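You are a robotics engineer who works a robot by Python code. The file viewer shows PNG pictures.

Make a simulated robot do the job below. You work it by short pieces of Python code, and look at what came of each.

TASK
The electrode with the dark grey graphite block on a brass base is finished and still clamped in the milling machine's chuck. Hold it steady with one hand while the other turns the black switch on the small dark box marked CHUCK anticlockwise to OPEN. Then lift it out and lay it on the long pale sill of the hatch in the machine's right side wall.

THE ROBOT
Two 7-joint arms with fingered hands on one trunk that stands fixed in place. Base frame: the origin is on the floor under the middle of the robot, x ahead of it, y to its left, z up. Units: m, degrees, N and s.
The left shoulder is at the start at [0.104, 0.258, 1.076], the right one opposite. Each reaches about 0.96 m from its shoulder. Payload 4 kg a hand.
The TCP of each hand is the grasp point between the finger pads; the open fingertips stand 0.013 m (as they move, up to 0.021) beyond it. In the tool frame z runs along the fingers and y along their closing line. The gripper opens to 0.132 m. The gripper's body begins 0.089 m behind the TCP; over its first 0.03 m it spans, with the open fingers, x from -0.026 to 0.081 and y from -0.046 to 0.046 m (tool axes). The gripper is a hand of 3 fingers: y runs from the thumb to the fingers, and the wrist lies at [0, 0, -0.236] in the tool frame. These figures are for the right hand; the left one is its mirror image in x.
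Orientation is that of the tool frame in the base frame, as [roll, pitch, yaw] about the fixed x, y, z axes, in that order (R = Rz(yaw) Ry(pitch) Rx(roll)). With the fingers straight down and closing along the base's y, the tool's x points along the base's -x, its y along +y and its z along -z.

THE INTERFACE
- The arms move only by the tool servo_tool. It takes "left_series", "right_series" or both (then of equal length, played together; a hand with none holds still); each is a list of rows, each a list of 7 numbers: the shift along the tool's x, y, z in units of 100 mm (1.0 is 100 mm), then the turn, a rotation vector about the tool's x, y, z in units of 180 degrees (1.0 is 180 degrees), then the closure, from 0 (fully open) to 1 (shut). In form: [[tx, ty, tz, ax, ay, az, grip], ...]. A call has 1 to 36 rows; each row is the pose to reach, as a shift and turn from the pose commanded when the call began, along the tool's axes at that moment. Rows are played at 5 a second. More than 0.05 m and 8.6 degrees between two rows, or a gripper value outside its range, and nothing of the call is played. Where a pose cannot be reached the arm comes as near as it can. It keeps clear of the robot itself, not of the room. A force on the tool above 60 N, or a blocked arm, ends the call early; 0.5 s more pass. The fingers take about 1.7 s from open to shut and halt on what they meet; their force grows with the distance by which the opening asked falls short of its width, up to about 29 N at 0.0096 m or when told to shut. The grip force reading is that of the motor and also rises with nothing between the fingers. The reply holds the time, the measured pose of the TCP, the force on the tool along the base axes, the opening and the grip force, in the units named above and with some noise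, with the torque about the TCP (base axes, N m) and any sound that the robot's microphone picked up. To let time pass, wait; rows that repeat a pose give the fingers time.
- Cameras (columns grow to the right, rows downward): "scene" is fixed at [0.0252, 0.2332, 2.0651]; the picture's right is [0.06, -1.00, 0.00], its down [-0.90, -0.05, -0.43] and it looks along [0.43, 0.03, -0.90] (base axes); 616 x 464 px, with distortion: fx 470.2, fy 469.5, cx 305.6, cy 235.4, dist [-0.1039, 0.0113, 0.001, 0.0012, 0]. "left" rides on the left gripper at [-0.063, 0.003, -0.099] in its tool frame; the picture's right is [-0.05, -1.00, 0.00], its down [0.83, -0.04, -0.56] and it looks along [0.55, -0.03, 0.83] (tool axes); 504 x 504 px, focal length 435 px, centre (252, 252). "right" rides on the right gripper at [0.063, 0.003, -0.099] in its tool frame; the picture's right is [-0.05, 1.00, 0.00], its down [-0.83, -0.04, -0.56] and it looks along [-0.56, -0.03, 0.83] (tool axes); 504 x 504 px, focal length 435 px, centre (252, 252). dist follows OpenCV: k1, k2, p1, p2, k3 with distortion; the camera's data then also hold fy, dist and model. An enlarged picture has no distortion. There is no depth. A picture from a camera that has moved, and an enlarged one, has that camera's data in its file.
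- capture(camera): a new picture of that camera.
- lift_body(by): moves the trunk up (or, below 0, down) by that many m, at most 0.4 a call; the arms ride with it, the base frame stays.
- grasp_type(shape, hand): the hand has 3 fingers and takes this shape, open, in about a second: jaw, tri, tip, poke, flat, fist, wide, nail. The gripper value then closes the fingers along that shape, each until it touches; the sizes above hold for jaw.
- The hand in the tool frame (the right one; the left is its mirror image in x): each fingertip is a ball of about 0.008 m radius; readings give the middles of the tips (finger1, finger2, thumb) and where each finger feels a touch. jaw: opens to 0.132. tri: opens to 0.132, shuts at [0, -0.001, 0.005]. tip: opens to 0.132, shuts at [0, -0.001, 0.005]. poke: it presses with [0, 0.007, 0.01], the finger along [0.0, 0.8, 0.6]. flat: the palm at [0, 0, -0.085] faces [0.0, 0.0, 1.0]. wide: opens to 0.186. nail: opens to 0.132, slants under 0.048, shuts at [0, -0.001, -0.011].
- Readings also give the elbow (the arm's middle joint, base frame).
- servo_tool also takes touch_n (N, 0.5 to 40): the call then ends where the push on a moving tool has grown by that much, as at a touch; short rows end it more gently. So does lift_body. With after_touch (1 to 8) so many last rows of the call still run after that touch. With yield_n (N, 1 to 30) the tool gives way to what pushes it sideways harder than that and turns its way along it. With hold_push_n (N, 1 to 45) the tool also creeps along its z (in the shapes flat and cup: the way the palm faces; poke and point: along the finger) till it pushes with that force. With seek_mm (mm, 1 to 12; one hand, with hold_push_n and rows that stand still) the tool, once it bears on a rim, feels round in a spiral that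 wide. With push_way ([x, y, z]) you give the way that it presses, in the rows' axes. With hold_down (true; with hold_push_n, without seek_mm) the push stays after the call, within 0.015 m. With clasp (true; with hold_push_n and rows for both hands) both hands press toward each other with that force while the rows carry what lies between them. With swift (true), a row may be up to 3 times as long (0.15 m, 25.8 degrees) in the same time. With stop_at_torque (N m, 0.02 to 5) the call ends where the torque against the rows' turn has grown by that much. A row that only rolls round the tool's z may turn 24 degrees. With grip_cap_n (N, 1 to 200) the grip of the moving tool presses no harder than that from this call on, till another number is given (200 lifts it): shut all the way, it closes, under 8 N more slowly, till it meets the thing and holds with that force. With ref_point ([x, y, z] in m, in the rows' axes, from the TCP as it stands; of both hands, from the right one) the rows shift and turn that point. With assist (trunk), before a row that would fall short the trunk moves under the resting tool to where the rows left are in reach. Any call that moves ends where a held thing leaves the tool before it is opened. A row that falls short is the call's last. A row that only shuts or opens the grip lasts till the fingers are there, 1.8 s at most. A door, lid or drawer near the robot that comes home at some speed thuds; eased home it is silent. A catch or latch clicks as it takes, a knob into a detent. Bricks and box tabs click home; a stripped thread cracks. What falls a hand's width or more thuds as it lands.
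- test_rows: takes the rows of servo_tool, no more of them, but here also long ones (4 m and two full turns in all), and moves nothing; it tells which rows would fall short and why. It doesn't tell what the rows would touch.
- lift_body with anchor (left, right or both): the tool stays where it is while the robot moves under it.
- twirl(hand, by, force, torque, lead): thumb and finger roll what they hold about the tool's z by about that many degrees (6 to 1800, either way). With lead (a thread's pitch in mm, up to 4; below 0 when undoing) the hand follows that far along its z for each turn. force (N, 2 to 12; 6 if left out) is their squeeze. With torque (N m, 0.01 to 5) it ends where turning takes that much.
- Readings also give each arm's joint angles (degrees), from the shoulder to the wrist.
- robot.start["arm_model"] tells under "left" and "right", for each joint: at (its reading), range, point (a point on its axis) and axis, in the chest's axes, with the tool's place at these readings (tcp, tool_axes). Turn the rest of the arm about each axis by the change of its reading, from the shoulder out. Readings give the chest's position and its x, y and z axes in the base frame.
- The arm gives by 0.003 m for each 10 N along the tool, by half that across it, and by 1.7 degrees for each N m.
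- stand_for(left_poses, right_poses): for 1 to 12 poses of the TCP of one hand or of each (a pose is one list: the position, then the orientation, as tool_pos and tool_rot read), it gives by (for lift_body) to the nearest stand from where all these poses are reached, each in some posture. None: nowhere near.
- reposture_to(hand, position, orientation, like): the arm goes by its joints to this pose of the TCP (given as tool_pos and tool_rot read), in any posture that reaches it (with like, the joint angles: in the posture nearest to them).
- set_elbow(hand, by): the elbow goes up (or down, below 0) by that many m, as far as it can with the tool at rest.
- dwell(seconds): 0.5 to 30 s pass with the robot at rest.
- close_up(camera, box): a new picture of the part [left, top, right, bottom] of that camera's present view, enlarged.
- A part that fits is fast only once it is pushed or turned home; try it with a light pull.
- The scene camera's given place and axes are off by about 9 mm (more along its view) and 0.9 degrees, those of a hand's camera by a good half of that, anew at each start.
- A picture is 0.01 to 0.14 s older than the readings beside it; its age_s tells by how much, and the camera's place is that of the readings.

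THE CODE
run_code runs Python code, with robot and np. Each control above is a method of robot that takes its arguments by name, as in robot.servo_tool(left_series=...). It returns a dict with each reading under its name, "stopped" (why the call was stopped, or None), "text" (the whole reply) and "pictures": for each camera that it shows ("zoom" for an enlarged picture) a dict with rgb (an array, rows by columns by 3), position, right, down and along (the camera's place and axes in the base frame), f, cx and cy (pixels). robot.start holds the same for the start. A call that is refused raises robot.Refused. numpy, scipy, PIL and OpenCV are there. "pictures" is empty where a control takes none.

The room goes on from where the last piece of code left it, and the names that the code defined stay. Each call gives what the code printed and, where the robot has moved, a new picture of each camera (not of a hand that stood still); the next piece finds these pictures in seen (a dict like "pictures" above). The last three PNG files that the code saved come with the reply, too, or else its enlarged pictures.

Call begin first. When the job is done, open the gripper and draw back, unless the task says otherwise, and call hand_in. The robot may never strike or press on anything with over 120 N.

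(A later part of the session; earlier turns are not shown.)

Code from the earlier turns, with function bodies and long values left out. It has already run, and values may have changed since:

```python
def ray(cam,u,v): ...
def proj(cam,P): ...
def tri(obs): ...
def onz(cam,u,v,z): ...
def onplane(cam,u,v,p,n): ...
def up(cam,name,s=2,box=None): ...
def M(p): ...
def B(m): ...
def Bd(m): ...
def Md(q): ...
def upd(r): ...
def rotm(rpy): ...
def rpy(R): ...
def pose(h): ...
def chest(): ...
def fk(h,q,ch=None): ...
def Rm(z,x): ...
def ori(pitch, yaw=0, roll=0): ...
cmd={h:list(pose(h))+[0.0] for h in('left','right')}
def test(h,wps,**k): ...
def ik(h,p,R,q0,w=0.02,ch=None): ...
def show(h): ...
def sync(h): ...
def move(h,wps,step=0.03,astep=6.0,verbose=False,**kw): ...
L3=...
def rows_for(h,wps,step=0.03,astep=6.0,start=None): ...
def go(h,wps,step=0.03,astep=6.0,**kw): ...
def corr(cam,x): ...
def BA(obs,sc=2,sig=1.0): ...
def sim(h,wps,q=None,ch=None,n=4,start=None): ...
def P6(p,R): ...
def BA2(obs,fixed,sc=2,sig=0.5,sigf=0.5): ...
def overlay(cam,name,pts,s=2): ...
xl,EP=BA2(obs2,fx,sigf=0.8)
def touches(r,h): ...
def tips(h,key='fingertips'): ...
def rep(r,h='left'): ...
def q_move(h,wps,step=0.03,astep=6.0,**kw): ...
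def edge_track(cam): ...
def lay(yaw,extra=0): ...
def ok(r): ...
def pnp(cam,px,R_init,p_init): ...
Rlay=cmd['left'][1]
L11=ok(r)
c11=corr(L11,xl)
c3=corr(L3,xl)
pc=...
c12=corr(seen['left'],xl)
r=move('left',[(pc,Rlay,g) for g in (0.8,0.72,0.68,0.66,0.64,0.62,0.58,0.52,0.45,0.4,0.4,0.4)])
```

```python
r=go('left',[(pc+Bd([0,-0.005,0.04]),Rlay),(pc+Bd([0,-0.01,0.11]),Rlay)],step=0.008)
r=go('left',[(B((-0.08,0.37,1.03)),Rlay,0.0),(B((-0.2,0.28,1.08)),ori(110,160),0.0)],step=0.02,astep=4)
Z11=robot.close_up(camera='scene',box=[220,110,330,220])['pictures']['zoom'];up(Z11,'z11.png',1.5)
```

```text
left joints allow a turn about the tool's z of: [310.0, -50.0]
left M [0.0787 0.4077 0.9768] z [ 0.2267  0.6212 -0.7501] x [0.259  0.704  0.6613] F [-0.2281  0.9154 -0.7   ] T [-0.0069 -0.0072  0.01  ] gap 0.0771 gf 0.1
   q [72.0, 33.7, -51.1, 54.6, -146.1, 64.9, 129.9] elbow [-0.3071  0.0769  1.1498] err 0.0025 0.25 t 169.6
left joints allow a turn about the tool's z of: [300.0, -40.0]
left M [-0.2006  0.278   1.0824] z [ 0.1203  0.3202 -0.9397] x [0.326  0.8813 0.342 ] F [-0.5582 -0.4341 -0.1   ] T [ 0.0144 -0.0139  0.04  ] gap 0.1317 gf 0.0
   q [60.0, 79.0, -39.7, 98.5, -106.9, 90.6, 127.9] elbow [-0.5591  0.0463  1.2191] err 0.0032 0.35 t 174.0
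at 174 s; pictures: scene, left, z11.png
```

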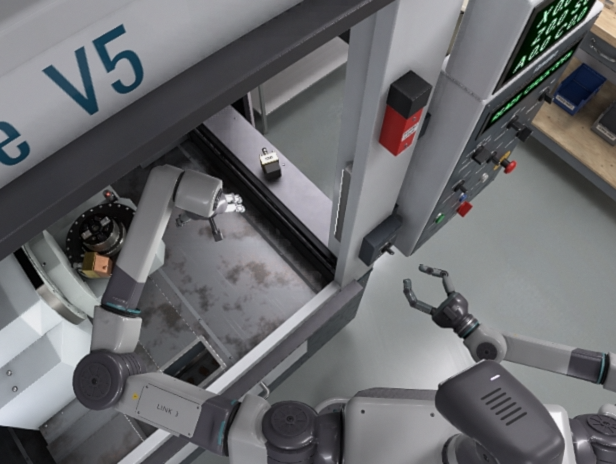

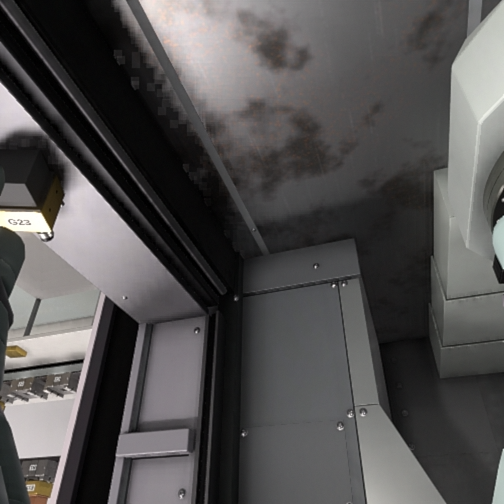

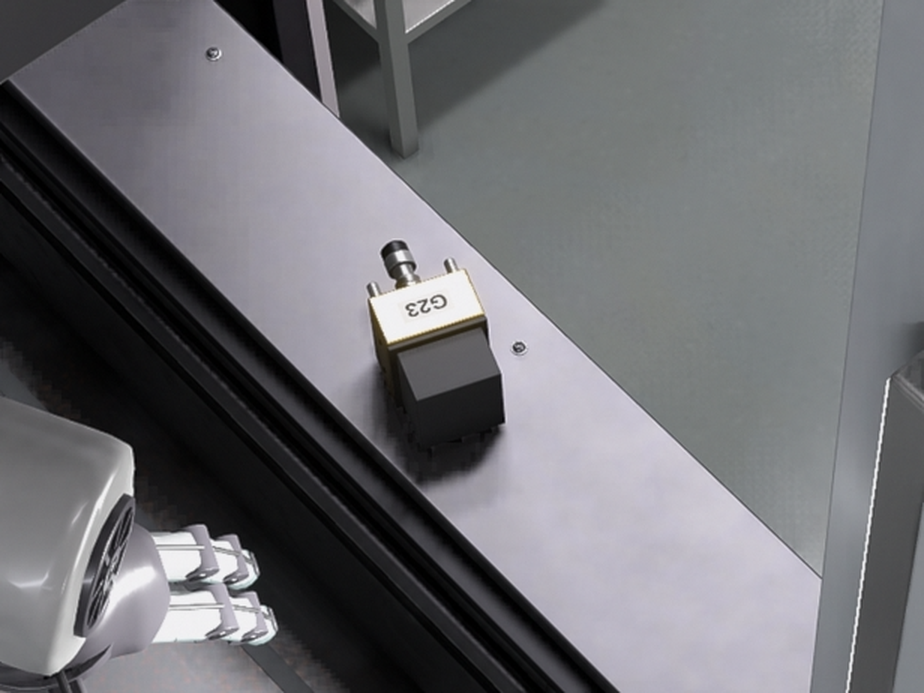

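```python
r=go('left',[(B((-0.28,0.12,1.12)),ori(95,140),0.0)],step=0.02,astep=4)
pr,Rr,_=cmd['right']
r=go('right',[(pr+Bd([-0.01,-0.025,0]),Rr,0.75),(pr+Bd([-0.01,-0.025,0]),Rr,0.0),(pr+Bd([-0.01,-0.025,0]),Rr,0.0)],step=0.01)
r=upd(robot.dwell(seconds=3));print([l for l in r['text'].split('\n') if 'heard' in l])
robot.close_up(camera='scene',box=[220,110,330,220])
robot.close_up(camera='scene',box=[60,185,140,285])
robot.close_up(camera='scene',box=[350,20,610,280]);
```

```text
left joints allow a turn about the tool's z of: [280.0, -60.0]
left M [-0.282   0.118   1.1219] z [ 0.056  0.069 -0.996] x [0.6429 0.7608 0.0889] F [ 0.5035 -0.4863  0.4   ] T [ 0.0288 -0.0278 -0.01  ] gap 0.1317 gf 0.1
   q [58.6, 102.6, -39.1, 118.3, -78.5, 94.5, 113.7] elbow [-0.6403 -0.0295  1.2945] err 0.0034 0.24 t 176.6
right joints allow a turn about the tool's z of: [160.0, -180.0]
right M [ 0.0853 -0.1663  0.9915] z [0.0008 1.     0.0036] x [ 0.5105  0.0027 -0.8599] F [-0.6351 -0.0818 -0.7   ] T [ 0.0144 -0.0139 -0.02  ] gap 0.1317 gf 0.1
   q [42.0, 60.7, -89.4, 125.2, -81.2, -35.3, 5.7] elbow [ 0.274  -0.713   1.0886] err 0.0022 0.29 t 179.5
[]
at 183 s; pictures: scene, right, left, 227_zoom.png, 228_zoom.png, 229_zoom.png
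```

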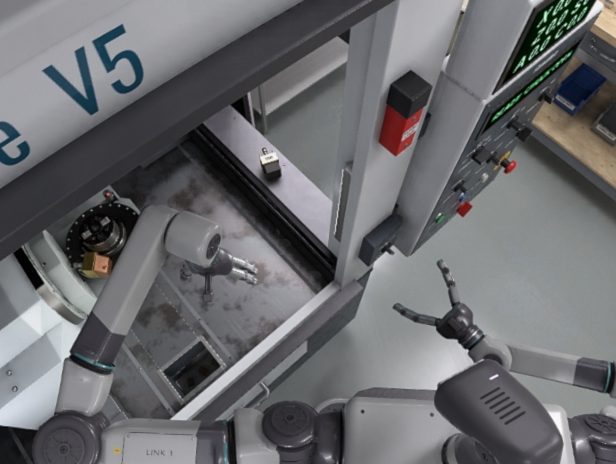

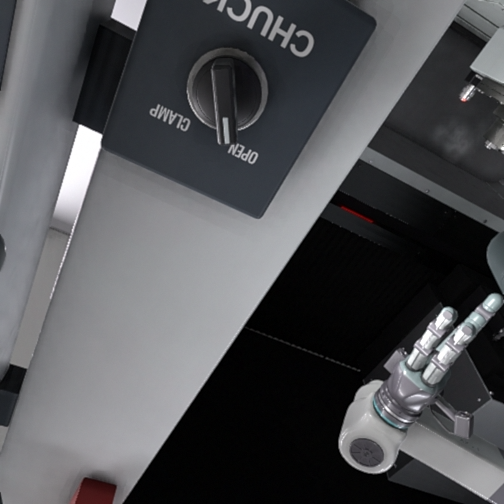

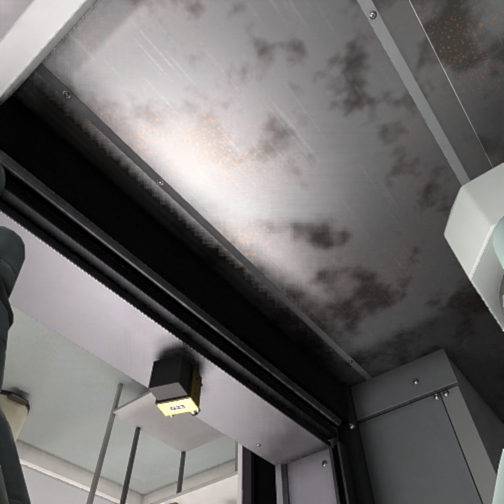

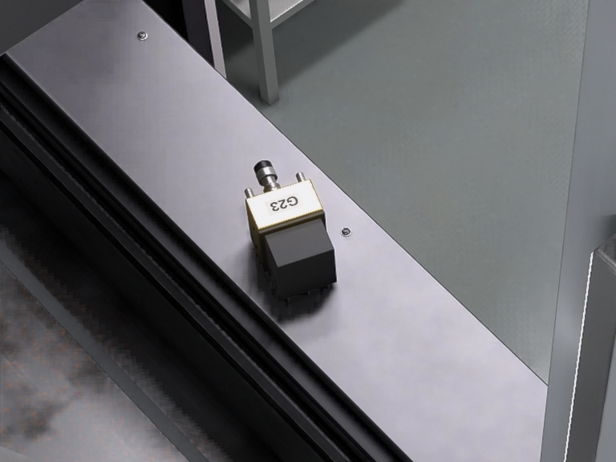

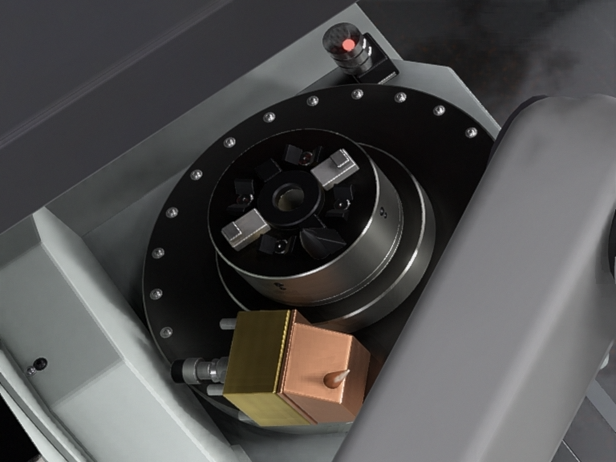

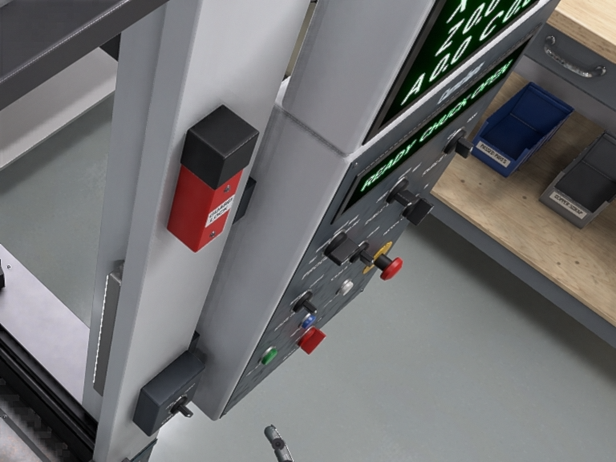

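Request:
hand_in()

```text
Handed in.
```

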